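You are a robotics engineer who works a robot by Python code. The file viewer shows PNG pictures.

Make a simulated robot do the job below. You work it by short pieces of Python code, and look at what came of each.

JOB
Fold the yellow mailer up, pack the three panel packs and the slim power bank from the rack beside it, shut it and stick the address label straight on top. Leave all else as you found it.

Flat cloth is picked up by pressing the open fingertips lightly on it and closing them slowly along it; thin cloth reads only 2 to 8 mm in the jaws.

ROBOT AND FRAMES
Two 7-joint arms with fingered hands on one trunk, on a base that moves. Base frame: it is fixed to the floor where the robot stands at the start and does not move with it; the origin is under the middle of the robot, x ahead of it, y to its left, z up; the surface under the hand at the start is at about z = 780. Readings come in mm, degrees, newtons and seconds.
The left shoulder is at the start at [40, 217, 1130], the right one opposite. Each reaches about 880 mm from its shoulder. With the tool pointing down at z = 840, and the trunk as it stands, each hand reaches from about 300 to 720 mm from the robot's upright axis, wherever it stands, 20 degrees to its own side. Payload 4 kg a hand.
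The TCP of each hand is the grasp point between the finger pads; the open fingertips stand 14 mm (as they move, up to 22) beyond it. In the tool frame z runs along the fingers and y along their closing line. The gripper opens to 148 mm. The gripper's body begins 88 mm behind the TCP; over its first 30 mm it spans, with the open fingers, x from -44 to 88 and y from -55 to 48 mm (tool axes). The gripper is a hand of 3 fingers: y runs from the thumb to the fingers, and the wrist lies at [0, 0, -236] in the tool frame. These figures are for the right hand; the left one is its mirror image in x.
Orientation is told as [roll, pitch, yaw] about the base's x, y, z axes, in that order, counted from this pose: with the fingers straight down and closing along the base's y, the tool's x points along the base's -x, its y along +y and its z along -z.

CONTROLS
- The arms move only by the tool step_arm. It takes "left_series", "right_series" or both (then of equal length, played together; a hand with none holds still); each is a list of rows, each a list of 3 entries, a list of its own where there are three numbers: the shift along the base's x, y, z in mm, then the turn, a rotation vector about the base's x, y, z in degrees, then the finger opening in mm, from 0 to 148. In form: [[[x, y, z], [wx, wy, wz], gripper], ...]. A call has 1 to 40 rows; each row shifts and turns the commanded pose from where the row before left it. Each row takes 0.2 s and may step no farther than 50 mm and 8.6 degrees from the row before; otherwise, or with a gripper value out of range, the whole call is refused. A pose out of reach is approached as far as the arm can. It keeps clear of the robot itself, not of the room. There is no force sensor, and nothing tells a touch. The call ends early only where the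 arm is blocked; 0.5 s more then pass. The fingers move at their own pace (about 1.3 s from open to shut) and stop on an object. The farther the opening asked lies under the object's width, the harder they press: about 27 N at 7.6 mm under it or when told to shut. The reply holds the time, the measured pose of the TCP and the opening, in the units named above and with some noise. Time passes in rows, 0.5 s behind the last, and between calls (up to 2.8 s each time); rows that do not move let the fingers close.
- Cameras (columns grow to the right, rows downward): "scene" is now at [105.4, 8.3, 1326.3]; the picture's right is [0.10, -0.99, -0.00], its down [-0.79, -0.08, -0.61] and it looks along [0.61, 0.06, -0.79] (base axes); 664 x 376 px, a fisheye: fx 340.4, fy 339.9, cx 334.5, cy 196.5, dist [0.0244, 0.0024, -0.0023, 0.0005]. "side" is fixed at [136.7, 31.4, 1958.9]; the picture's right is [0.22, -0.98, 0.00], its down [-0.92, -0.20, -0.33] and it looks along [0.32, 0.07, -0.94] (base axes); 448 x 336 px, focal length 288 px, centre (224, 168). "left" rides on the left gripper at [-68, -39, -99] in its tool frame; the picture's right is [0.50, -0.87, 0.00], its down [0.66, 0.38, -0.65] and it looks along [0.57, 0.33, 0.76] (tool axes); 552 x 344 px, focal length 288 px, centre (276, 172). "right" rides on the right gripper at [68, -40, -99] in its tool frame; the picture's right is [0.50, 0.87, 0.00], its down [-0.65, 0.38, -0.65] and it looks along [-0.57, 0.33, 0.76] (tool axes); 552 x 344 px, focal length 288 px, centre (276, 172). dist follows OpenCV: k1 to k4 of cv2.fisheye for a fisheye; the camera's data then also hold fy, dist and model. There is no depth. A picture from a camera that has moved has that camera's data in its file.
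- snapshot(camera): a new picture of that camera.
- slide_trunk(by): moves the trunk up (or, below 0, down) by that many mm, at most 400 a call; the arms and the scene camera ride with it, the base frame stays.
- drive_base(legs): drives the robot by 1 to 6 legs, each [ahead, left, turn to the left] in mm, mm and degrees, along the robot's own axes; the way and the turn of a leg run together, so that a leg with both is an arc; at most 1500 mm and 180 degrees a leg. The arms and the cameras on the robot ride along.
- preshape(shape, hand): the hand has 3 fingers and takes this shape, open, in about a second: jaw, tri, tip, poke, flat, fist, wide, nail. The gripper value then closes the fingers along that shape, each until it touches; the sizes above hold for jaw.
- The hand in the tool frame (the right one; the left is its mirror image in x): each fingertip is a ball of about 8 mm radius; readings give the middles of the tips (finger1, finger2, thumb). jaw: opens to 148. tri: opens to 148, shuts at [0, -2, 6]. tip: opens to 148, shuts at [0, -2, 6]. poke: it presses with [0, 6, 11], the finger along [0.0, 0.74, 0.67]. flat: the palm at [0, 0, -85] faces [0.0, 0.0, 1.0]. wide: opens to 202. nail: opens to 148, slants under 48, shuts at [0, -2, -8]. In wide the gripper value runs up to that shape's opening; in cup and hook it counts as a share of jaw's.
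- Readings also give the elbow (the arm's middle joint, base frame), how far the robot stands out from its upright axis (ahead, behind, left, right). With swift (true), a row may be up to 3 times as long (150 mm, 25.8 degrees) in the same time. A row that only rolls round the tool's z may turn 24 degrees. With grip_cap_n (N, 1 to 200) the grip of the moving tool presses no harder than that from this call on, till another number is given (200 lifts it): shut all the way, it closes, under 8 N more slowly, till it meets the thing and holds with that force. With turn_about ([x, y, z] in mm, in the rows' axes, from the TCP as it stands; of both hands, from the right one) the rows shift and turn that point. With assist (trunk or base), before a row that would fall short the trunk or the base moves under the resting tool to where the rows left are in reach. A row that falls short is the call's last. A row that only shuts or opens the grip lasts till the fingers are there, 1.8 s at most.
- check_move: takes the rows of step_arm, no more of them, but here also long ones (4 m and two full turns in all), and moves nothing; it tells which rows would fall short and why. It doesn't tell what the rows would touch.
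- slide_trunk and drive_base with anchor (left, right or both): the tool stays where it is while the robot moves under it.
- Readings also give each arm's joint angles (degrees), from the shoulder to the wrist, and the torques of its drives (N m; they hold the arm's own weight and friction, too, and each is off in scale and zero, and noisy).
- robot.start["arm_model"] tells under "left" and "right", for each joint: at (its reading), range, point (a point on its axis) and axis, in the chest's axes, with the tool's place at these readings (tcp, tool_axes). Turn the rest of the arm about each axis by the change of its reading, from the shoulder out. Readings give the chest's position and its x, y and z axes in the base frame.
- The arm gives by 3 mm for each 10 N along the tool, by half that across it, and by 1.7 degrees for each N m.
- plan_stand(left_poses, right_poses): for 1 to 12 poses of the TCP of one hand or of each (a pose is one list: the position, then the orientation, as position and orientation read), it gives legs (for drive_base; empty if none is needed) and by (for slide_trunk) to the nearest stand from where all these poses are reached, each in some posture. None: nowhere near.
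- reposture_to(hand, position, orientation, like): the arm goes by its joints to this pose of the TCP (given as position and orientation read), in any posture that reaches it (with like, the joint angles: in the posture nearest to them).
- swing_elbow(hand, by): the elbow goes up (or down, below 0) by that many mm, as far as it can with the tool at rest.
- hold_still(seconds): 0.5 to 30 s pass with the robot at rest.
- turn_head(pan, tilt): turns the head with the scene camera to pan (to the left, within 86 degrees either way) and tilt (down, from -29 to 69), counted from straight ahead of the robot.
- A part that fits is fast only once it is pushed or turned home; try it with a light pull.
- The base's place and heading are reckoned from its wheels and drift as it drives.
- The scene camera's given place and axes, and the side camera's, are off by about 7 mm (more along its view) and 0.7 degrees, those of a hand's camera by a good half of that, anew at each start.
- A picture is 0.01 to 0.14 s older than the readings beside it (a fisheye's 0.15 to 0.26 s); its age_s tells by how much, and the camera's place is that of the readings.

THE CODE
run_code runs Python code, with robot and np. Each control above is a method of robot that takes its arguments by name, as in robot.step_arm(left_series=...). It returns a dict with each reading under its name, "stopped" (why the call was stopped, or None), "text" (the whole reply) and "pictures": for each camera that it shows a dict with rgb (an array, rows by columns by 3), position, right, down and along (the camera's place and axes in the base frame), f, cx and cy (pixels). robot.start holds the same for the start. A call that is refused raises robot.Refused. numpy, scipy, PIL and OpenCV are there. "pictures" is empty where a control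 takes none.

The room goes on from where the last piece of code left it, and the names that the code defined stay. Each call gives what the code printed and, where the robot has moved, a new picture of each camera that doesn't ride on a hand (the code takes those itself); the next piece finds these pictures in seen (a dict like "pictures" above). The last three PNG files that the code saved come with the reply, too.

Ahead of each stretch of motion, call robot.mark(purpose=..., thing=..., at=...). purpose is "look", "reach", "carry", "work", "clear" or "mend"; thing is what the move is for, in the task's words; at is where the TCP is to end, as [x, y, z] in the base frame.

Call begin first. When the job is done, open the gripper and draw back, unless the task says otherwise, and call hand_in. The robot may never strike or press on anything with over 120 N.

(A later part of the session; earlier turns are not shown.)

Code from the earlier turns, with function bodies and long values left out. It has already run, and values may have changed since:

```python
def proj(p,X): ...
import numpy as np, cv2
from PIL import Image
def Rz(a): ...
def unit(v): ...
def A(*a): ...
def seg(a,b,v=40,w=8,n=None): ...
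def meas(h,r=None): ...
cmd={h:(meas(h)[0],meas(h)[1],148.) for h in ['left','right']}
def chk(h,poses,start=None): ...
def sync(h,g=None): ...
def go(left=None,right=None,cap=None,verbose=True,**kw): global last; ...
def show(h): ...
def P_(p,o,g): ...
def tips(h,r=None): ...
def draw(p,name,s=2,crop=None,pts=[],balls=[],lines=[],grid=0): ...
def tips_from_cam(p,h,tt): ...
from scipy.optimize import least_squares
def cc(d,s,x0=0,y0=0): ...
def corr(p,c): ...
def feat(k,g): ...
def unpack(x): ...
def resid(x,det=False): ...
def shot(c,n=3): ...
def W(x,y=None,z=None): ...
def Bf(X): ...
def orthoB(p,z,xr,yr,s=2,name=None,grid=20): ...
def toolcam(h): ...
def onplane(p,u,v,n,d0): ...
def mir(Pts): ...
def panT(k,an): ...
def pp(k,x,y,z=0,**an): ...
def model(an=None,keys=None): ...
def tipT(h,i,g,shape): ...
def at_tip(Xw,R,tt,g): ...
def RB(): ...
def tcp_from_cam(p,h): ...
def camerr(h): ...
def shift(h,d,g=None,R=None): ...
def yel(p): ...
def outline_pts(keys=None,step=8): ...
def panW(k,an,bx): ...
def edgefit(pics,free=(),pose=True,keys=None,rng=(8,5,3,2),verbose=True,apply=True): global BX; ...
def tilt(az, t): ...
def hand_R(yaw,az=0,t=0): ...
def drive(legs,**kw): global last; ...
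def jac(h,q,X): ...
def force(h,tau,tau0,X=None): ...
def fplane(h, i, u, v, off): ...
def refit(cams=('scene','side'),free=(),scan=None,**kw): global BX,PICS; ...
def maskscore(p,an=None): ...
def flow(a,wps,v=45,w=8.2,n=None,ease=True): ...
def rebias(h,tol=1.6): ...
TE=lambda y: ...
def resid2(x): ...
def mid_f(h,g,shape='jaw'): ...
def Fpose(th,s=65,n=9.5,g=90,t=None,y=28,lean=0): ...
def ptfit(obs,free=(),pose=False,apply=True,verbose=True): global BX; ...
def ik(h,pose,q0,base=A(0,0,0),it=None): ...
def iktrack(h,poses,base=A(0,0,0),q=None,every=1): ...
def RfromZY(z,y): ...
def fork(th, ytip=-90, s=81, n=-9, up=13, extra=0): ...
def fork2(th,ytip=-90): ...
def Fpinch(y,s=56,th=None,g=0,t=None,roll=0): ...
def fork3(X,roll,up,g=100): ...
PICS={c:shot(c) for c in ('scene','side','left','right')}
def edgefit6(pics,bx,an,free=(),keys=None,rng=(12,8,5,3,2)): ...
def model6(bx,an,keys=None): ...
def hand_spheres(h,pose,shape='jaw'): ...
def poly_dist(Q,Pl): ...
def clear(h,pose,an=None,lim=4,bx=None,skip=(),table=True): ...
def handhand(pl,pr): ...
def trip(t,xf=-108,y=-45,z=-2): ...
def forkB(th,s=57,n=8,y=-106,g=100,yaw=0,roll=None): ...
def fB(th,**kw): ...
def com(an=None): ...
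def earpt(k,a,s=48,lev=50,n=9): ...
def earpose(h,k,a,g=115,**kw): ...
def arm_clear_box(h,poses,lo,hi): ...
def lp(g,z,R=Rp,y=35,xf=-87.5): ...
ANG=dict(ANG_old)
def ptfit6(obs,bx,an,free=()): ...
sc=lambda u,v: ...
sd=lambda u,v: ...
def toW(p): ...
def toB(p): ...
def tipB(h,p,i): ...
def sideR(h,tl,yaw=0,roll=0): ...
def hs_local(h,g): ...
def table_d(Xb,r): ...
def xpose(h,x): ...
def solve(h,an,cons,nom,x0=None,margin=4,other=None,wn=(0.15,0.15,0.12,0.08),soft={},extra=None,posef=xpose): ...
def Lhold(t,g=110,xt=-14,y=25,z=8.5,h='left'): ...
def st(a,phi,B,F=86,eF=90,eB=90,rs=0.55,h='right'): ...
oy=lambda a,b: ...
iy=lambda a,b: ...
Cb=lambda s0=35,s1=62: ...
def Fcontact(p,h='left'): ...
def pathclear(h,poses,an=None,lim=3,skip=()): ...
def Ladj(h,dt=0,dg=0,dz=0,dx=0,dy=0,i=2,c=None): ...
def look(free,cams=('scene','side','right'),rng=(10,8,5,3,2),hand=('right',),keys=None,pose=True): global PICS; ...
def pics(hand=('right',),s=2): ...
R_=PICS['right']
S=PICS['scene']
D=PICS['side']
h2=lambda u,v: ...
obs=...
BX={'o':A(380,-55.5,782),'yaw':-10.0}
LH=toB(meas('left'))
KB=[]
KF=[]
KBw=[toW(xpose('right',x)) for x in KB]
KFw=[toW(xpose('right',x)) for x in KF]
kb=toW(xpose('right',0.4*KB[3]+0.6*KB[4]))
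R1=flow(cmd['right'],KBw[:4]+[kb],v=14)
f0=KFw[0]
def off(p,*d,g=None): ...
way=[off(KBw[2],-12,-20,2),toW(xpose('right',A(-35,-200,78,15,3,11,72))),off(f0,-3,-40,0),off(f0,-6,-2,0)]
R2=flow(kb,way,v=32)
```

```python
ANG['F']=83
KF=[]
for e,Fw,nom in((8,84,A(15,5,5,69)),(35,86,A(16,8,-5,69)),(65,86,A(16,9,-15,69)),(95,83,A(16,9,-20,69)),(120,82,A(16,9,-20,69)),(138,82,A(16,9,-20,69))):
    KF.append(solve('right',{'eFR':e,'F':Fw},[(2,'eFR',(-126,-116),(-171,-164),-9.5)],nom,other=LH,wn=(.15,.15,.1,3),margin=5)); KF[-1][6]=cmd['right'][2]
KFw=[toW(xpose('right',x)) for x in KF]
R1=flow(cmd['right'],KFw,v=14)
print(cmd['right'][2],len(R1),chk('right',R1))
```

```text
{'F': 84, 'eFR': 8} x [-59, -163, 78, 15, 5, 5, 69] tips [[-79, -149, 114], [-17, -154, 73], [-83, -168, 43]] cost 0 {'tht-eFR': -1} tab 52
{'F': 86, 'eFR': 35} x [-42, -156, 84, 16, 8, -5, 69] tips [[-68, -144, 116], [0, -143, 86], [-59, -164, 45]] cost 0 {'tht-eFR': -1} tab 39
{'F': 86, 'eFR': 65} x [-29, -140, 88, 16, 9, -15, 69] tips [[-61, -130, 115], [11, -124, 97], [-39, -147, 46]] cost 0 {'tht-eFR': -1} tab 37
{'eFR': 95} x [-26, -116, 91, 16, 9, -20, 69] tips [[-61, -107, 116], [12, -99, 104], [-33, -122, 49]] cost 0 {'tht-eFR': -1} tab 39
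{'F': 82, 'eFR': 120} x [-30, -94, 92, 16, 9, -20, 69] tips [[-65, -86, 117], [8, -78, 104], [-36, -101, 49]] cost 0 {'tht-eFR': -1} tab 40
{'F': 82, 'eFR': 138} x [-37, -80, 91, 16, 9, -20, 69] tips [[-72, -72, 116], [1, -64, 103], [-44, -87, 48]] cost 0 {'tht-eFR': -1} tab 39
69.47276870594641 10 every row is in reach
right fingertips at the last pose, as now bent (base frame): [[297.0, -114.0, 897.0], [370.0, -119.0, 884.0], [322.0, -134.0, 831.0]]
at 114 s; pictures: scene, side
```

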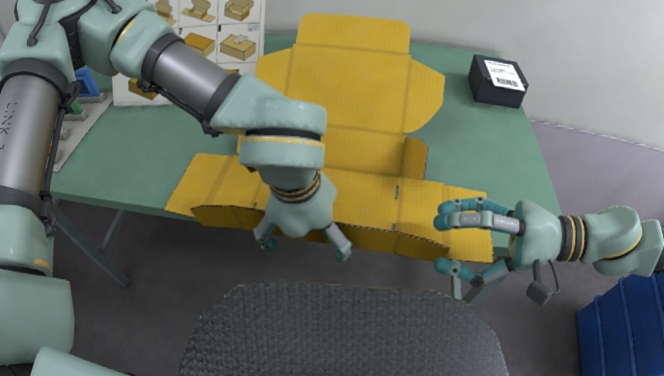

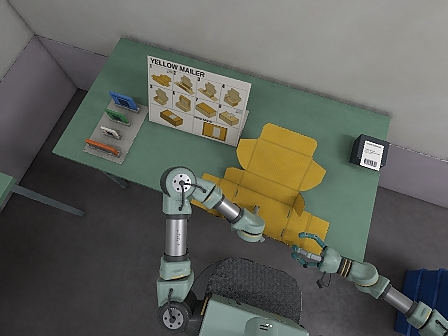

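```python
def stt(a,phi,B=45,F=83,eF=74,eB=63,rs=0.55): return st(a,phi,B,F,eF,eB,rs)
G=76; wn=(.15,.15,.1,3)
KL=[]
KL.append(solve('right',stt(0,0),[(1,None,(-62,-58),(-292,-290),(-14,-13))],A(22,0,-10,G),other=LH,wn=wn))
KL.append(solve('right',stt(4,1),[(1,'iR',(-62,-57),(-268,-262),-11)],A(22,0,-10,G),other=LH,wn=wn))
KL.append(solve('right',stt(20,8),[(1,'iR',(-62,-55),(-262,-255),-10)],A(20,3,-5,G),other=LH,wn=wn))
KL.append(solve('right',stt(40,16),[(1,'iR',(-60,-52),(-250,-240),-10)],A(18,8,0,G),other=LH,wn=wn,soft={'eFR':-9,'eBR':-9}))
KL.append(solve('right',stt(60,22,eF=80,eB=72),[(1,'iR',(-55,-40),(-232,-222),-10)],A(15,13,5,G),other=LH,wn=wn))
KL.append(solve('right',stt(76,14,eF=87,eB=80),[(1,'oR',(-20,10),oy(56,66),-10)],A(13,18,8,G),other=LH,wn=wn))
KL.append(solve('right',stt(82,18,eF=90,eB=84),[(1,'oR',(55,68),oy(48,60),-10),(0,'iR',(-60,60),iy(18,35),-10)],A(13,20,8,G),other=LH,wn=wn))
KLw=[toW(xpose('right',x)) for x in KL]
for (q,e,pts) in iktrack('right',R1[::3]+KLw): print(np.round(q).astype(int),round(e,1))
```

```text
{'B': 45, 'eFR': 74, 'eBR': 63} x [-106, -300, -19, 22, 0, -10, 76] tips [[-136, -281, 12], [-60, -291, -14], [-122, -310, -62]] cost 0 {} tab 6
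{'B': 45, 'eFR': 74, 'eBR': 63, 'oR': 4, 'rR': 1, 'iR': 0} x [-105, -274, 0, 13, -2, -2, 76] tips [[-130, -259, 37], [-59, -269, 0], [-127, -277, -41]] cost 2 {'f2t-iR': -2} tab 7
{'B': 45, 'eFR': 74, 'eBR': 63, 'oR': 20, 'rR': 4, 'iR': 4} x [-104, -264, 46, 19, 3, -5, 76] tips [[-132, -246, 80], [-58, -254, 47], [-124, -273, 4]] cost 0 {'f2t-iR': 0, 'f2m-iR': 1} tab 45
{'B': 45, 'eFR': 74, 'eBR': 63, 'oR': 40, 'rR': 9, 'iR': 7} x [-101, -227, 84, 18, 8, 0, 76] tips [[-127, -212, 120], [-56, -214, 82], [-123, -236, 44]] cost 0 {'f2t-iR': 0} tab 77
{'B': 45, 'eFR': 80, 'eBR': 72, 'oR': 60, 'rR': 12, 'iR': 10} x [-92, -189, 98, 15, 13, 5, 76] tips [[-114, -177, 138], [-47, -173, 93], [-117, -198, 60]] cost 0 {'f2t-iR': 0} tab 87
{'B': 45, 'eFR': 87, 'eBR': 80, 'oR': 76, 'rR': 8, 'iR': 6} x [-47, -164, 64, 13, 18, 8, 76] tips [[-69, -154, 104], [-5, -145, 56], [-74, -175, 27]] cost 0 {'f2t-oR': 0} tab 28
{'B': 45, 'eFR': 90, 'eBR': 84, 'oR': 82, 'rR': 10, 'iR': 8} x [20, -152, 59, 17, 16, 14, 76] tips [[3, -138, 100], [62, -137, 46], [-10, -164, 25]] cost 1 {'f2t-oR': 0, 'f1t-iR': 0} tab 19
[  95   70 -122  130   -9   26  101] 0.0
[  95   62 -117  119  -17   39   88] 0.0
[  93   57 -112  118  -18   35   82] 0.0
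[  92   52 -112  121  -15   26   85] 0.0
[  84   86 -122  120  -31   48   74] 0.0
[  80   84 -121  121  -16   47   68] 0.0
[  90   86 -117  127  -35   47   93] 0.0
[  95   80 -115  128  -33   47  103] 0.0
[  93   72 -113  126  -27   47  105] 0.0
[  86   60 -110  111  -24   56   96] 0.0
[  89   53 -112   98  -24   59  103] 0.0
at 114 s; pictures: none, as the robot has not moved
```

```python
way=[toW(xpose('right',A(-34,-150,91,16,8,-18,72))),toW(xpose('right',A(-72,-250,70,19,3,-14,G))),toW(xpose('right',A(-102,-298,15,21,0,-11,G))),KLw[0]]
way[-1]=(way[-1][0],way[-1][1],float(G))
R2=flow(R1[-1],way,v=36)
pc=pathclear('right',R2,{'eFR':74},lim=3); print(len(R2),pc,chk('right',R1+R2))
assert all(j<2 for j in pc)
robot.mark(purpose='work',thing='yellow mailer (right front ear)',at=list(map(float,R1[-1][0])))
go(None,R1)
robot.mark(purpose='reach',thing='yellow mailer (right side wall)',at=list(map(float,R2[-1][0])))
go(None,R2)
ANG.update(eFR=72)
look(('B','lid','T','F','eFR','eFL','eBR'),hand=('right','left'))
```

```text
9 {0: {'tht-eFR': -8, 'thm-eFR': 1}} every row is in reach
right fingertips at the last pose, as now bent (base frame): [[200.0, -310.0, 791.0], [267.0, -332.0, 767.0], [208.0, -339.0, 724.0]]
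right t 116.5 pos [ 328.7 -128.   873.3] err [-1.1 -1.1  0.6] rpy [73.9, 10.0, -3.5] dang 0.4 gap 67.7 tips [[36.2, 20.5, 6.1], [-37.5, 21.2, 6.4], [-0.2, -42.3, 6.5]] q [92.1, 52.8, -111.6, 121.6, -15.5, 26.2, 86.1]
right t 118.9 pos [ 223.8 -332.9  763. ] err [-0.9 -1.5 -0.3] rpy [66.9, 18.6, -17.6] dang 0.2 gap 75.6 tips [[38.6, 23.3, 5.2], [-39.3, 21.5, 5.5], [0.0, -46.2, 4.8]] q [87.4, 86.9, -125.7, 120.1, -31.0, 47.7, 72.9]
fit [380.4 -54.6 782. ] -9.74 {'B': np.float64(42.6), 'lid': np.float64(0.8), 'T': np.float64(-5.5), 'F': np.float64(83.2), 'eFR': np.float64(69.8), 'eFL': np.float64(-7.7), 'eBR': np.float64(63.0)} n [213, 222, 143] med 0.61
left [[-88.4, 67.1, -12.1], [-86.1, -38.8, -10.7], [4.5, 15.5, 7.3]]
right [[-135.4, -282.8, 11.7], [-62.9, -293.2, -14.8], [-123.1, -312.4, -61.1]]
at 119 s; pictures: scene, side, a.png, c.png
```

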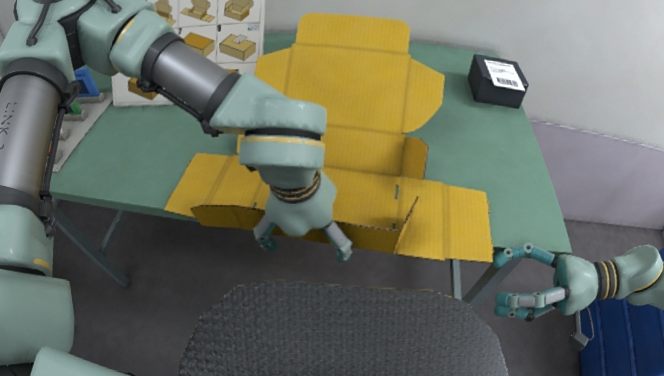

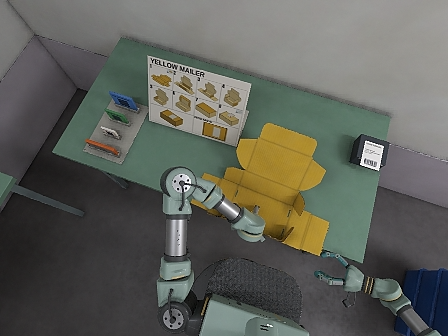

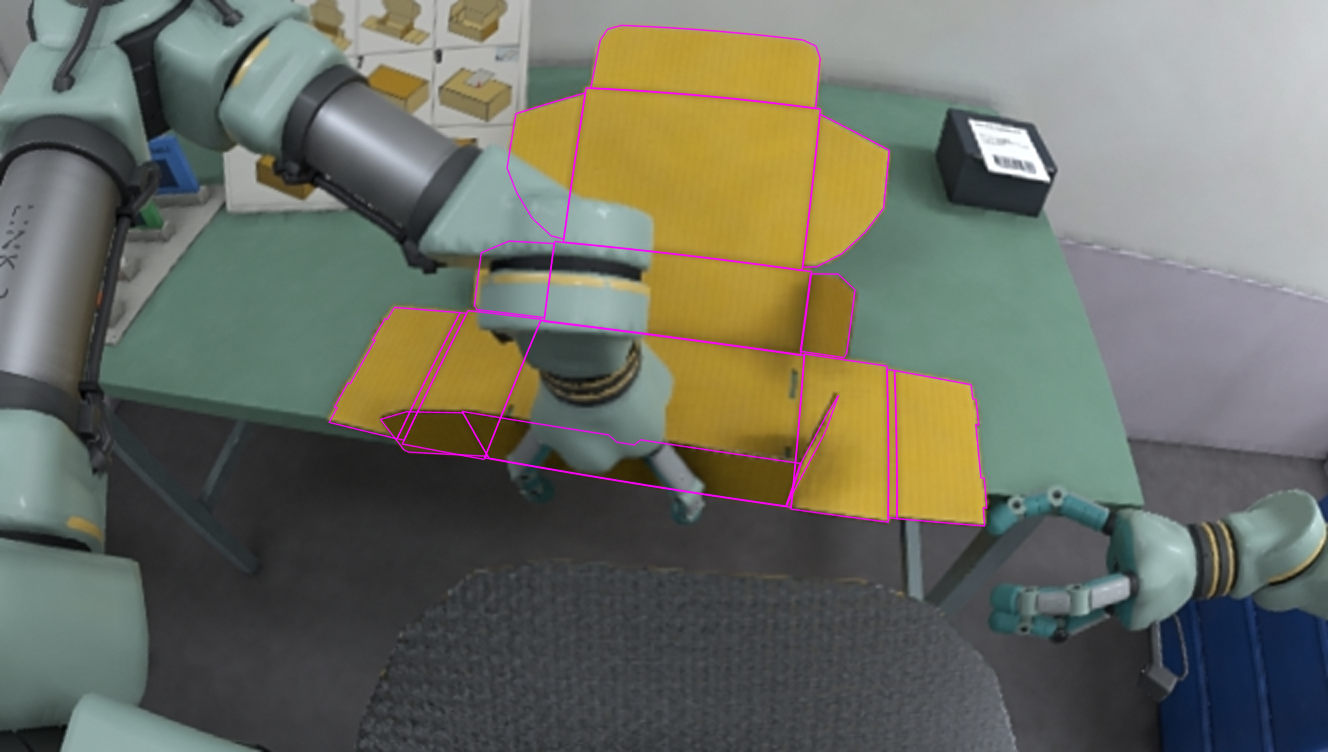

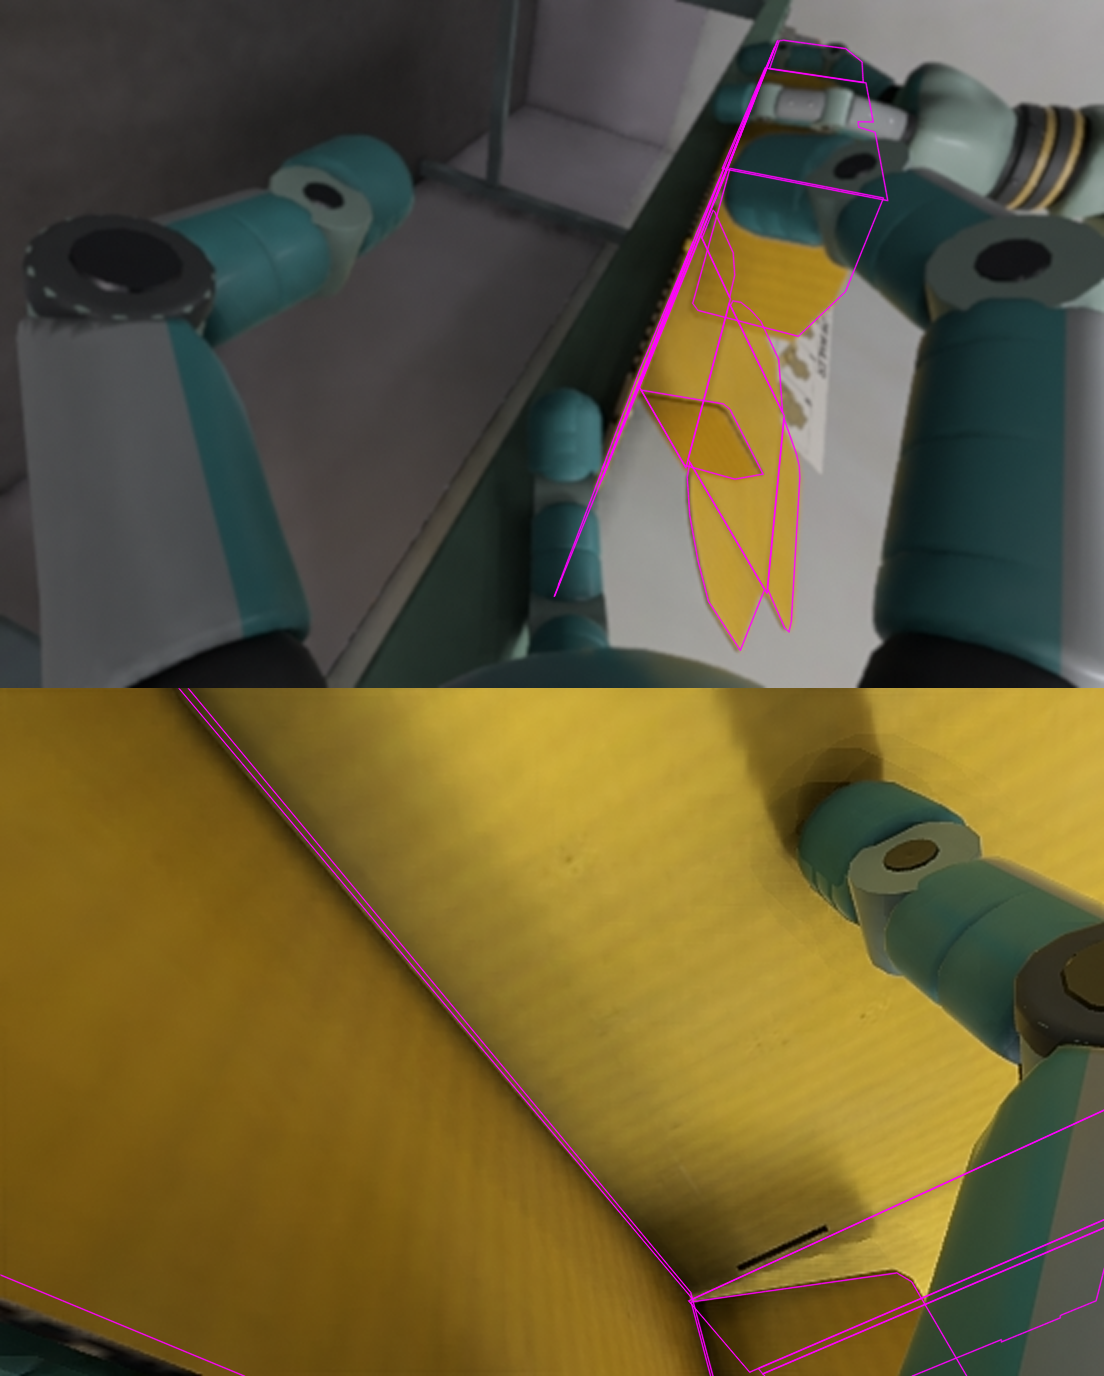

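```python
ANG.update(B=43.5,lid=-2,T=-3,F=82,eFR=70,eBR=63); LH=toB(meas('left'))
def stt(a,phi,B=43,F=82,eF=70,eB=63,rs=0.55): return st(a,phi,B,F,eF,eB,rs)
G=76; wn=(.15,.15,.1,3)
KL=[]
KL.append(solve('right',stt(4,1),[(1,'iR',(-61,-56),(-268,-262),-11)],A(19,0,-8,G),other=LH,wn=(.3,.3,.3,3)))
KL.append(solve('right',stt(20,6),[(1,'iR',(-60,-55),(-250,-240),-10)],A(16,2,-4,G),other=LH,wn=wn))
KL.append(solve('right',stt(38,3,eF=76),[(1,'oR',(-60,-52),oy(62,68),-10)],A(14,6,0,G),other=LH,wn=wn))
KL.append(solve('right',stt(60,2,eF=84,eB=68),[(1,'oR',(-52,-40),oy(58,66),-10)],A(12,13,4,G),other=LH,wn=wn))
KL.append(solve('right',stt(77,2,eF=88,eB=80),[(1,'oR',(-15,5),oy(56,66),-10)],A(11,20,8,G),other=LH,wn=wn,margin=2))
KL.append(solve('right',stt(83,8,eF=90,eB=85),[(1,'oR',(55,68),oy(48,60),-10),(0,'iR',(-60,60),iy(15,35),-10)],A(11,22,10,G),other=LH,wn=wn))
out1=lambda p,x:[0.7*max(tipB('right',p,0)[1]+128,0)]
KC=[]
KC.append(solve('right',stt(82,8,eF=90,eB=85),[(1,None,(118,128),(-128,-124),(26,30)),(2,'oR',(-60,68),oy(30,66),-10)],A(11,22,28,G),other=LH,wn=wn,extra=out1))
KC.append(solve('right',stt(87,8,eF=90,eB=89),[(1,'B',(77+50,77+62),(-110,-104),-12),(2,'oR',(-60,68),oy(30,66),-10)],A(11,25,30,G),other=LH,wn=wn,extra=out1,x0=KC[-1]))
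KC.append(solve('right',stt(88,10,B=65,eF=90,eB=90),[(1,'B',(77+48,77+62),(-109,-104),-10),(2,'oR',(-60,68),oy(36,66),-10)],A(8,22,24,G),other=LH,wn=wn,extra=out1,x0=KC[-1],soft={'eBR':0}))
KC.append(solve('right',stt(88,20,B=88,eF=90,eB=90),[(1,'B',(77+48,77+64),(-109,-104),-10),(2,'oR',(-60,68),oy(36,66),-10),(0,'iR',(-60,64),iy(15,55),-10)],A(8,18,16,G),other=LH,wn=wn,x0=KC[-1],soft={'eBR':0}))
```

```text
{'B': 43, 'oR': 4, 'rR': 1, 'iR': 0} x [-105, -277, -3, 16, -1, -7, 76] tips [[-133, -261, 31], [-59, -270, 0], [-124, -282, -46]] cost 3 {'f2t-iR': -2} tab 7
{'B': 43, 'oR': 20, 'rR': 3, 'iR': 3} x [-104, -248, 37, 15, 2, -4, 76] tips [[-130, -233, 72], [-57, -240, 38], [-124, -254, -5]] cost 0 {'f2t-iR': 0, 'f2m-iR': 1} tab 35
{'B': 43, 'eFR': 76, 'oR': 38, 'rR': 2, 'iR': 1} x [-102, -189, 33, 14, 6, 0, 76] tips [[-126, -176, 71], [-56, -178, 32], [-124, -195, -7]] cost 0 {'f2t-oR': 0} tab 28
{'B': 43, 'eFR': 84, 'eBR': 68, 'oR': 60, 'rR': 1, 'iR': 1} x [-90, -176, 53, 12, 13, 4, 76] tips [[-113, -166, 92], [-46, -160, 48], [-115, -184, 14]] cost 0 {'f2t-oR': 0} tab 42
{'B': 43, 'eFR': 88, 'eBR': 80, 'oR': 77, 'rR': 1, 'iR': 1} x [-47, -164, 64, 11, 20, 8, 76] tips [[-68, -157, 105], [-5, -144, 57], [-73, -175, 27]] cost 0 {'f2t-oR': 0} tab 25
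{'B': 43, 'eFR': 90, 'eBR': 85, 'oR': 83, 'rR': 4, 'iR': 4} x [21, -153, 59, 15, 18, 15, 76] tips [[4, -140, 101], [63, -136, 46], [-10, -165, 26]] cost 1 {'f2t-oR': 0, 'f1t-iR': 0} tab 19
{'B': 43, 'eFR': 90, 'eBR': 85, 'oR': 82, 'rR': 4, 'iR': 4} x [90, -135, 54, 1, 8, 31, 76] tips [[90, -128, 101], [128, -124, 30], [48, -135, 32]] cost 3 {'tht-oR': 0} tab 4
{'B': 43, 'eFR': 90, 'eBR': 89, 'oR': 87, 'rR': 4, 'iR': 4} x [92, -128, 55, 1, 15, 26, 76] tips [[87, -122, 101], [131, -112, 35], [54, -132, 29]] cost 12 {'f2t-B': 1, 'tht-oR': 0} tab 3
{'B': 65, 'eFR': 90, 'eBR': 90, 'oR': 88, 'rR': 6, 'iR': 4} x [78, -129, 80, -5, 15, 36, 76] tips [[83, -125, 126], [112, -111, 53], [35, -133, 62]] cost 6 {'f2t-B': 0, 'tht-oR': 0} tab 4
{'B': 88, 'eFR': 90, 'eBR': 90, 'oR': 88, 'rR': 11, 'iR': 9} x [66, -127, 79, -5, 17, 54, 76] tips [[83, -119, 122], [89, -110, 42], [20, -134, 75]] cost 220 {'f2t-B': 0, 'f1t-lid': 0, 'f1t-dR': -9, 'f1m-dR': -3, 'tht-oR': 1, 'tht-rR': 1} tab 3
at 119 s; pictures: none, as the robot has not moved
```

```python
G=96; wn=(.15,.12,.1,1.5)
Bi=lambda a,b,x1=64:(0,'iR',(-60,x1),iy(a,b),-10)
Ao=lambda a,b=66:(2,'oR',(-60,66),oy(a,b),-10)
Cb=lambda s0,s1,n=-10,y=(-109,-103):(1,'B',(77+s0,77+s1),y,n)
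so={'eBR':0}
KC=[]
KC.append(solve('right',stt(78,16,eF=89,eB=82),[(1,'oR',(55,68),oy(40,58),-10),Bi(18,35)],A(13,18,14,90),other=LH,wn=wn))
KC.append(solve('right',stt(78,36,eF=89,eB=82),[(1,None,(122,134),(-136,-130),(27,33)),Bi(18,32)],A(14,14,19,G),other=LH,wn=wn))
KC.append(solve('right',stt(83,42,eF=90,eB=88),[Cb(58,70,-12),Bi(18,32)],A(14,20,19,G),other=LH,wn=wn,x0=KC[-1],soft=so))
KC.append(solve('right',stt(86,42,B=65,eF=90,eB=90),[Cb(54,66),Bi(18,50),Ao(26)],A(14,16,20,G),other=LH,wn=wn,x0=KC[-1],soft=so))
KC.append(solve('right',stt(88,45,B=88,eF=90,eB=90),[Cb(54,66),Bi(18,60),Ao(36)],A(16,14,18,90),other=LH,wn=wn,x0=KC[-1],soft=so))
KR=[];x=KC[-1]
for phi,nom,a in((65,A(26,11,15,80),40),(85,A(35,9,12,66),42),(105,A(42,7,9,52),44),(125,A(46,7,7,40),44),(145,A(48,7,5,30),44)):
    x=solve('right',stt(88,phi,B=88,F=85,eF=90,eB=90),[Cb(52,66,y=(-110,-103)),Bi(16,58),Ao(a)],nom,other=LH,wn=(.15,.12,.1,.3),x0=x,soft={'eBR':0,'dR':0},margin=3); KR.append(x)
```

```text
{'B': 43, 'eFR': 89, 'eBR': 82, 'oR': 78, 'rR': 9, 'iR': 7} x [13, -158, 55, 13, 17, 15, 90] tips [[-6, -145, 103], [62, -139, 40], [-22, -172, 16]] cost 0 {'f2t-oR': 0, 'f1t-iR': 0} tab 9
{'B': 43, 'eFR': 89, 'eBR': 82, 'oR': 78, 'rR': 20, 'iR': 16} x [77, -151, 52, 14, 14, 19, 96] tips [[61, -135, 105], [128, -136, 33], [36, -164, 15]] cost 0 {'f1t-iR': 0} tab 8
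{'B': 43, 'eFR': 90, 'eBR': 88, 'oR': 83, 'rR': 23, 'iR': 19} x [83, -134, 52, 12, 24, 16, 96] tips [[64, -123, 104], [132, -109, 35], [47, -152, 12]] cost 0 {'f2t-B': 1, 'f1t-iR': 0} tab 6
{'B': 65, 'eFR': 90, 'eBR': 90, 'oR': 86, 'rR': 23, 'iR': 19} x [60, -119, 70, 14, 16, 20, 96] tips [[45, -103, 123], [111, -103, 50], [19, -133, 33]] cost 0 {'f2t-B': 0, 'tht-oR': 0, 'f1t-iR': 0} tab 27
{'B': 88, 'eFR': 90, 'eBR': 90, 'oR': 88, 'rR': 25, 'iR': 20} x [39, -117, 71, 18, 15, 18, 90] tips [[23, -99, 119], [88, -103, 53], [2, -132, 35]] cost 0 {'f2t-B': 0, 'tht-oR': 0, 'f1t-iR': 0} tab 28
{'F': 85, 'B': 88, 'eFR': 90, 'eBR': 90, 'oR': 88, 'rR': 36, 'iR': 29} x [43, -114, 70, 30, 12, 18, 80] tips [[27, -87, 107], [88, -107, 53], [10, -132, 39]] cost 0 {'f2t-B': 0, 'tht-oR': 0, 'f1t-iR': 0} tab 32
{'F': 85, 'B': 88, 'eFR': 90, 'eBR': 90, 'oR': 88, 'rR': 47, 'iR': 38} x [49, -114, 66, 40, 9, 15, 65] tips [[34, -85, 93], [88, -110, 54], [22, -132, 40]] cost 0 {'f2t-B': 0, 'body-dR': 0, 'tht-oR': 0, 'f1t-iR': 0} tab 34
{'F': 85, 'B': 88, 'eFR': 90, 'eBR': 90, 'oR': 88, 'rR': 58, 'iR': 47} x [57, -117, 65, 42, 6, 4, 47] tips [[40, -95, 82], [88, -111, 59], [40, -132, 41]] cost 2 {'f2t-B': 0, 'body-dR': 0, 'tht-oR': 0, 'f1t-iR': 0} tab 35
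{'F': 85, 'B': 88, 'eFR': 90, 'eBR': 90, 'oR': 88, 'rR': 69, 'iR': 56} x [61, -119, 64, 43, 5, -3, 38] tips [[45, -100, 77], [88, -111, 61], [50, -132, 41]] cost 2 {'f2t-B': 0, 'body-dR': -1, 'tht-oR': -1, 'f1t-iR': 0} tab 35
{'F': 85, 'B': 88, 'eFR': 90, 'eBR': 90, 'oR': 88, 'rR': 80, 'iR': 65} x [64, -120, 61, 44, 3, -6, 33] tips [[48, -102, 71], [88, -113, 58], [54, -132, 40]] cost 6 {'f2t-B': 0, 'f2t-eBR': 1, 'body-dR': -1, 'tht-oR': -1, 'f1t-iR': -1} tab 34
at 119 s; pictures: none, as the robot has not moved
```

```python
for x in KL: x[6]=76
KLw=[toW(xpose('right',x)) for x in KL]
mid=toW(xpose('right',0.55*KL[2]+0.45*KL[3]))
R1=flow(cmd['right'],[off(KLw[0],0,2,-6),KLw[1],KLw[2],mid],v=16)
print(len(R1),chk('right',R1))
robot.mark(purpose='work',thing='yellow mailer (right side wall)',at=list(map(float,R1[-1][0])))
go(None,R1)
ANG.update(oR=47,rR=4,iR=3,eFR=80)
look(('B','lid','F','eFR','eBR','oR','rR','iR'),hand=('right','left'))
```

```text
10 every row is in reach
right fingertips at the last pose, as now bent (base frame): [[233.0, -205.0, 862.0], [299.0, -215.0, 820.0], [230.0, -224.0, 785.0]]
right t 121.4 pos [ 254.2 -220.   823.5] err [-0.2 -1.1 -0.6] rpy [74.4, 31.2, -9.0] dang 0.5 gap 75.8 tips [[38.6, 23.3, 5.2], [-41.6, 22.4, 6.9], [-0.1, -46.3, 5.4]] q [87.2, 70.6, -119.8, 125.5, -16.8, 39.1, 86.2]
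fit [384.2 -49.8 782. ] -12.32 {'B': np.float64(46.6), 'lid': np.float64(-5.6), 'F': np.float64(83.0), 'eFR': np.float64(93.2), 'eBR': np.float64(62.2), 'oR': np.float64(40.8), 'rR': np.float64(12.7), 'iR': np.float64(-11.4)} n [208, 194, 148] med 0.59
left [[-93.8, 58.7, -10.9], [-86.2, -48.3, -9.1], [2.7, 12.7, 8.1]]
right [[-113.4, -184.0, 79.5], [-45.7, -178.7, 36.8], [-114.0, -202.6, 2.1]]
at 121 s; pictures: scene, side, a.png, c.png
```

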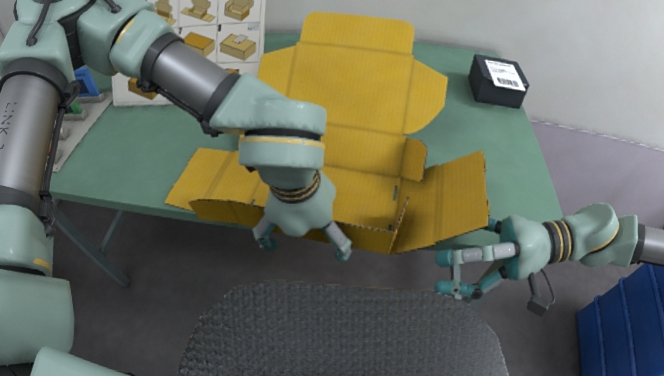

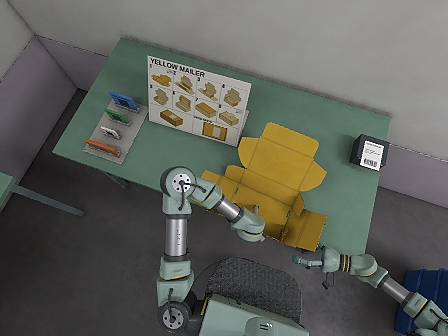

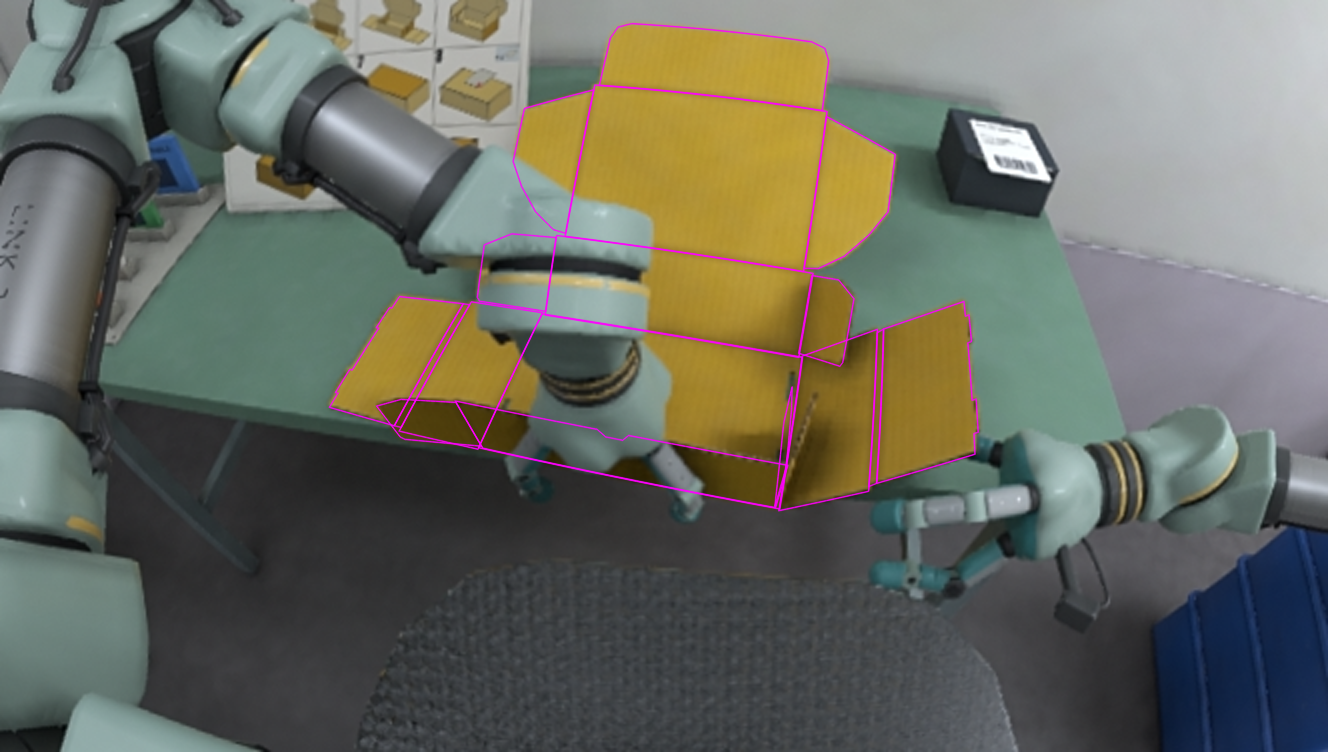

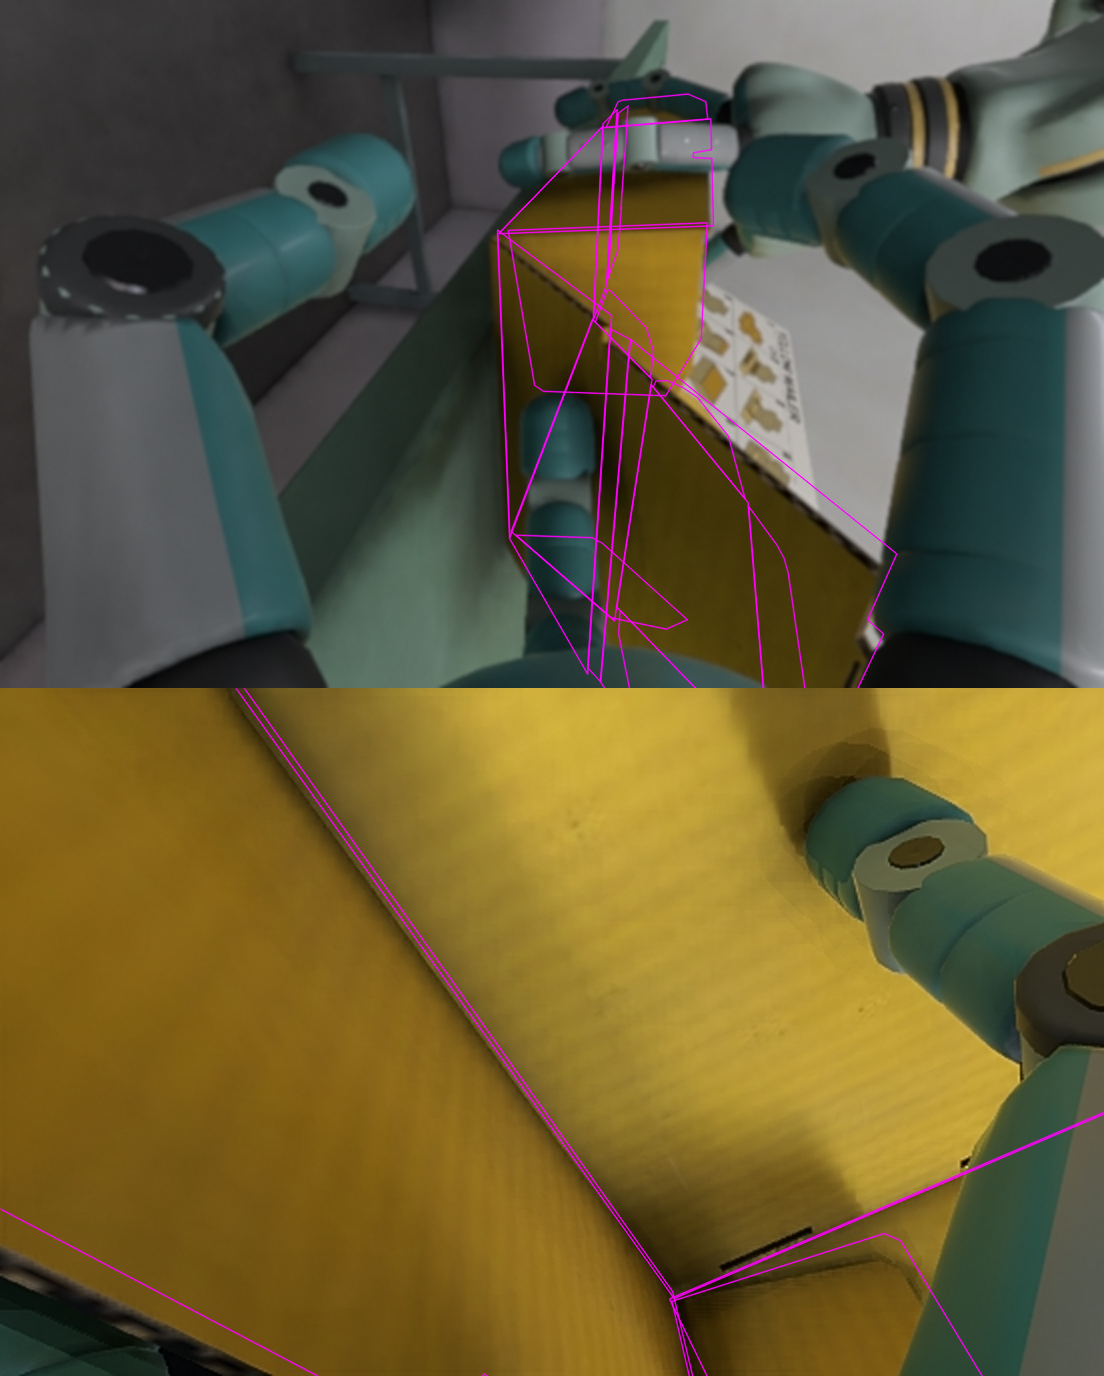

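```python
ANG.update(eFR=80,F=80.5,rR=2,iR=1,oR=42,B=45,lid=-3.5)
c=Ladj('left',-5,0,-3); Xt=c[0]+c[1]@tipT('left',2,c[2],'jaw'); c=at_tip(Xt,Rz(-3)@c[1],tipT('left',2,c[2],'jaw'),c[2])
L=seg(cmd['left'],c,n=4)
KL[3][6]=80; KL[4][6]=86
K=[toW(xpose('right',x)) for x in (KL[3],KL[4],KC[0])]
K[1]=off(K[1],0,-2,2)
R1=flow(cmd['right'],K,v=18)
print(len(R1),chk('right',R1),chk('left',L),pathclear('right',R1,lim=3,skip=('oR','iR','rR')))
robot.mark(purpose='work',thing='yellow mailer (right side wall)',at=list(map(float,R1[-1][0])))
go(L,R1)
ANG.update(oR=76,rR=9,iR=7,eFR=88,eBR=80,F=84)
look(('B','lid','F','oR','iR'),hand=('right','left'))
```

```text
8 every row is in reach
right fingertips at the last pose, as now bent (base frame): [[350.0, -193.0, 877.0], [408.0, -200.0, 821.0], [331.0, -212.0, 803.0]] every row is in reach
left fingertips at the last pose, as now bent (base frame): [[305.0, 34.0, 770.0], [283.0, -72.0, 770.0], [387.0, -38.0, 776.0]] {5: {'f2t-eBR': -7, 'f2m-eBR': -3}, 6: {'f2t-eBR': -10, 'f2m-eBR': 3}, 7: {'f2t-eBR': -9}}
left t 123.7 pos [327.7 -26.8 788.4] err [ 2.8 -0.4 10.8] rpy [-7.1, 0.1, 79.3] dang 3.8 gap 106.5 tips [[-53.7, 30.8, 6.3], [52.8, 32.1, 5.3], [-0.8, -62.3, 5.8]] q [111.9, 21.8, -117.4, 129.2, -114.0, 75.2, 77.4]
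right t 123.7 pos [ 363.6 -208.5  837.1] err [ 0.3 -1.7  0.6] rpy [72.0, 43.2, -7.5] dang 0.4 gap 91.5 tips [[46.1, 25.7, 6.0], [-49.2, 28.0, 5.7], [0.4, -53.0, 6.6]] q [90.6, 53.7, -117.6, 100.9, -15.3, 58.1, 95.1]
fit [383.9 -51.4 782. ] -12.04 {'B': np.float64(43.5), 'lid': np.float64(-1.5), 'F': np.float64(83.2), 'oR': np.float64(67.4), 'iR': np.float64(23.4)} n [252, 273, 59] med 0.78
left [[-91.1, 65.3, -3.8], [-90.0, -41.2, -2.7], [2.4, 14.6, 8.3]]
right [[-6.2, -145.7, 103.1], [64.6, -139.6, 39.5], [-22.3, -170.8, 17.1]]
at 124 s; pictures: scene, side, a.png, c.png
```

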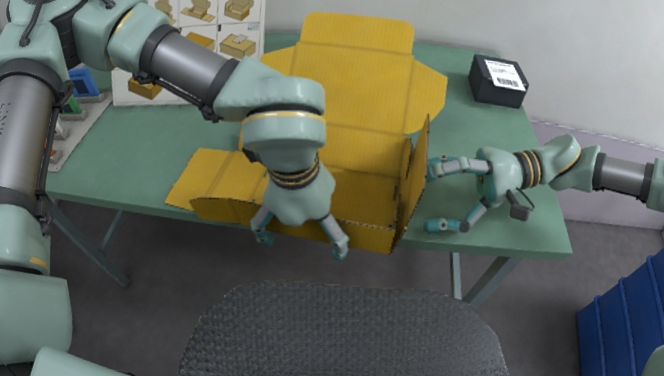

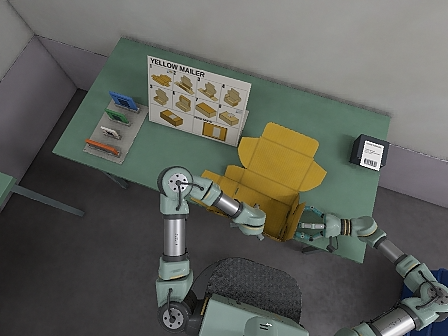

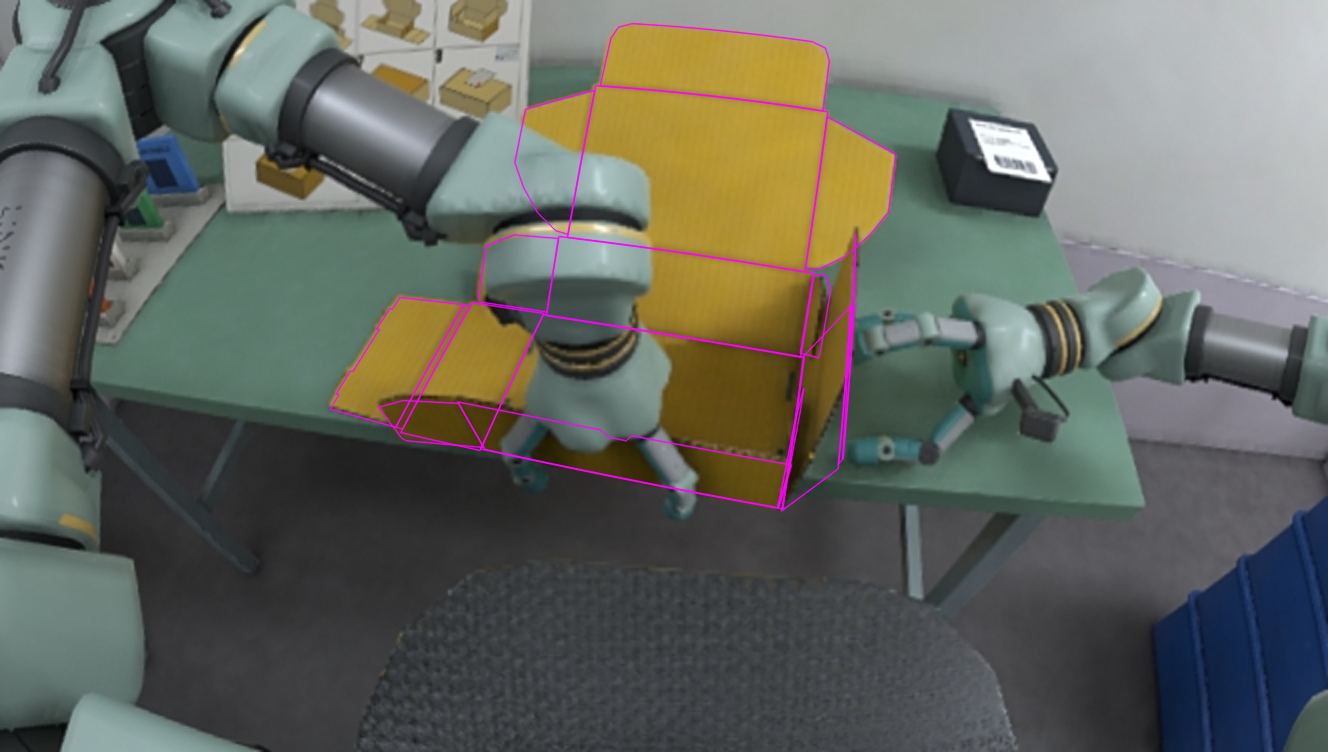

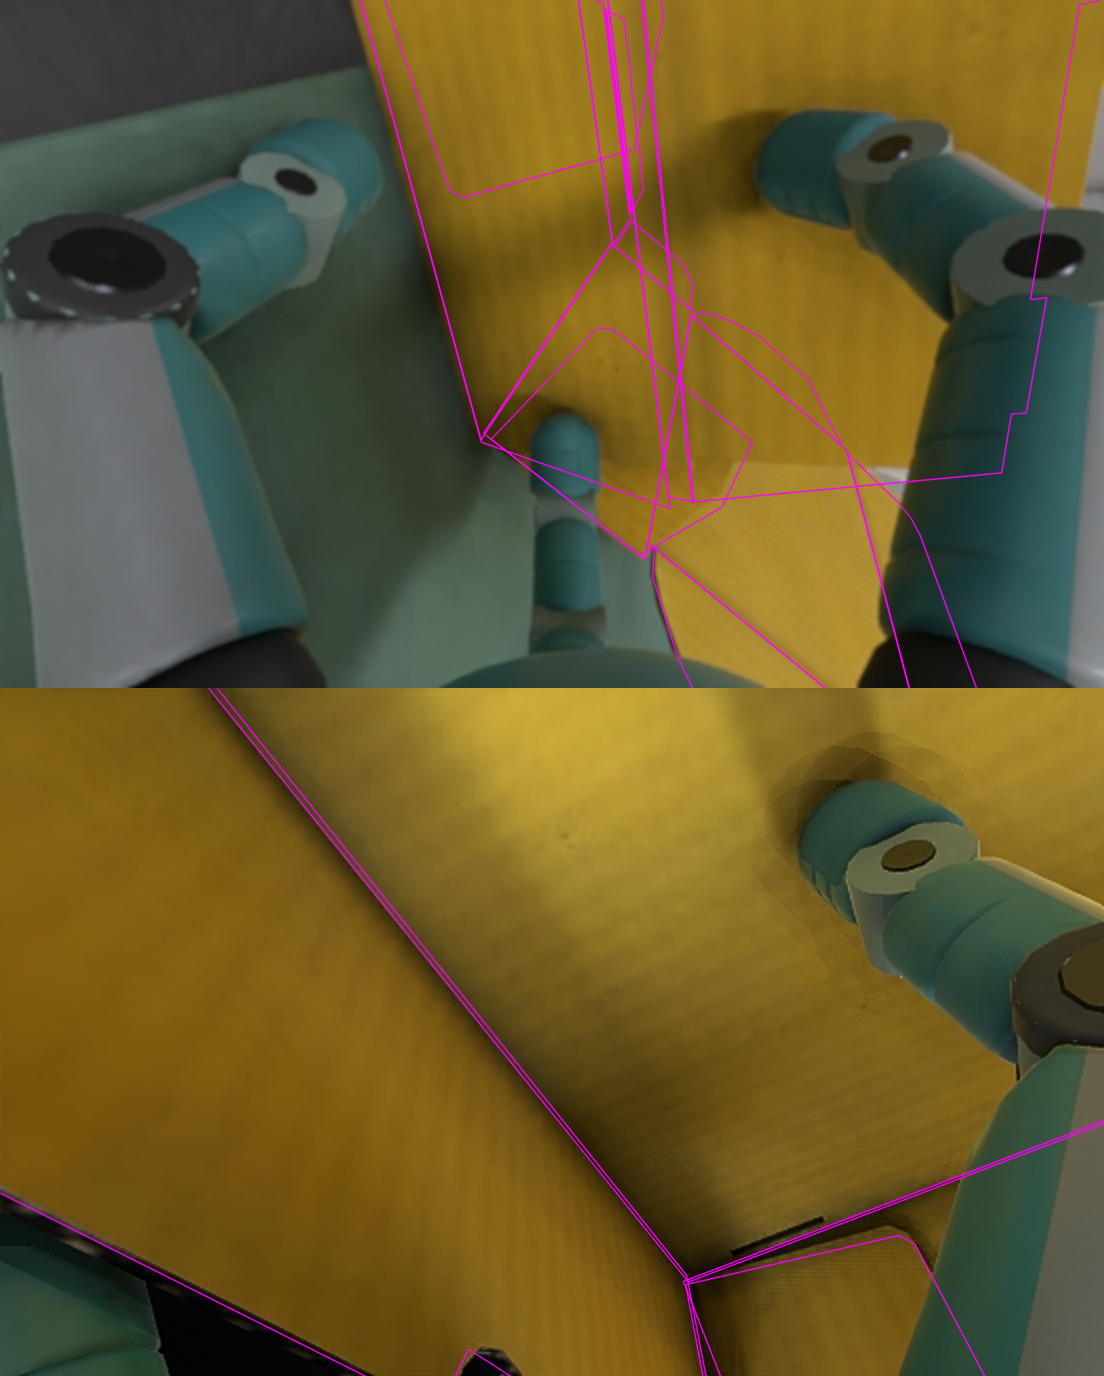

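```python
def lfit(obs,free=(),pose=False,apply=True,prior=0.01):
    """obs: (pic,panel,q,uv) point, or (pic,panel,(q0,q1),uv) point on an edge; uv in native px"""
    global BX
    def st_(x):
        b2=dict(BX); a2=dict(ANG)
        if pose: b2['o']=BX['o']+A(x[0],x[1],0); b2['yaw']=BX['yaw']+x[2]
        for i,k in enumerate(free): a2[k]=ANG[k]+x[3+i]
        return b2,a2
    def f(x):
        b2,a2=st_(x); e=[]
        for p,k,q,uv in obs:
            R,t=panW(k,a2,b2); uv=np.array(uv,float)
            if np.ndim(q[0])==0: e+=list(proj(p,R@A(q[0],q[1],-1)+t)-uv)
            else:
                s=np.linspace(-0.1,1.1,60)[:,None]; X=(A(*q[0],-1)*(1-s)+A(*q[1],-1)*s)@R.T+t
                X=X[(X-p['position'])@p['along']>15]; U=proj(p,X); j=min(np.argmin(np.linalg.norm(U-uv,axis=1)),len(U)-2); d=unit(U[j+1]-U[j]); w=uv-U[j]
                e.append(d[0]*w[1]-d[1]*w[0])
        return np.r_[e,x*prior]
    so=least_squares(f,np.zeros(3+len(free)),loss='soft_l1'); b2,a2=st_(so.x)
    print('lfit',b2['o'].round(1),round(b2['yaw'],2),{k:round(float(a2[k]),1) for k in free},'res',np.round(so.fun[:-len(so.x)],1))
    if apply: BX=b2; ANG.update(a2)
def zoom(p,crop,s,lines=True,keys=None,grid=20,gam=1.0):
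    q=dict(p); q['rgb']=(255*(np.asarray(p['rgb'])/255.)**gam).astype(np.uint8)
    return draw(q,None,s,crop=crop,lines=model(keys=keys) if lines else [],grid=grid)
ANG.update(oR=79,rR=6,iR=5,eFR=88,eBR=82)
KS=['oR','rR','iR','eBR','eFR','F','B']
Image.fromarray(np.hstack([zoom(PICS['scene'],(360,100,460,270),6,False,gam=.7),zoom(PICS['scene'],(360,100,460,270),6,keys=KS,gam=.7)])).save('a.png')
Image.fromarray(np.vstack([zoom(PICS['right'],(160,0,552,300),2,False,gam=.7),zoom(PICS['right'],(160,0,552,300),2,keys=KS,gam=.7)])).save('c.png')
Image.fromarray(np.hstack([zoom(PICS['side'],(265,175,325,255),12,False,gam=.7,grid=10),zoom(PICS['side'],(265,175,325,255),12,keys=KS,gam=.7,grid=10)])).save('b.png')
```

```text
at 124 s; pictures: a.png, c.png, b.png
```

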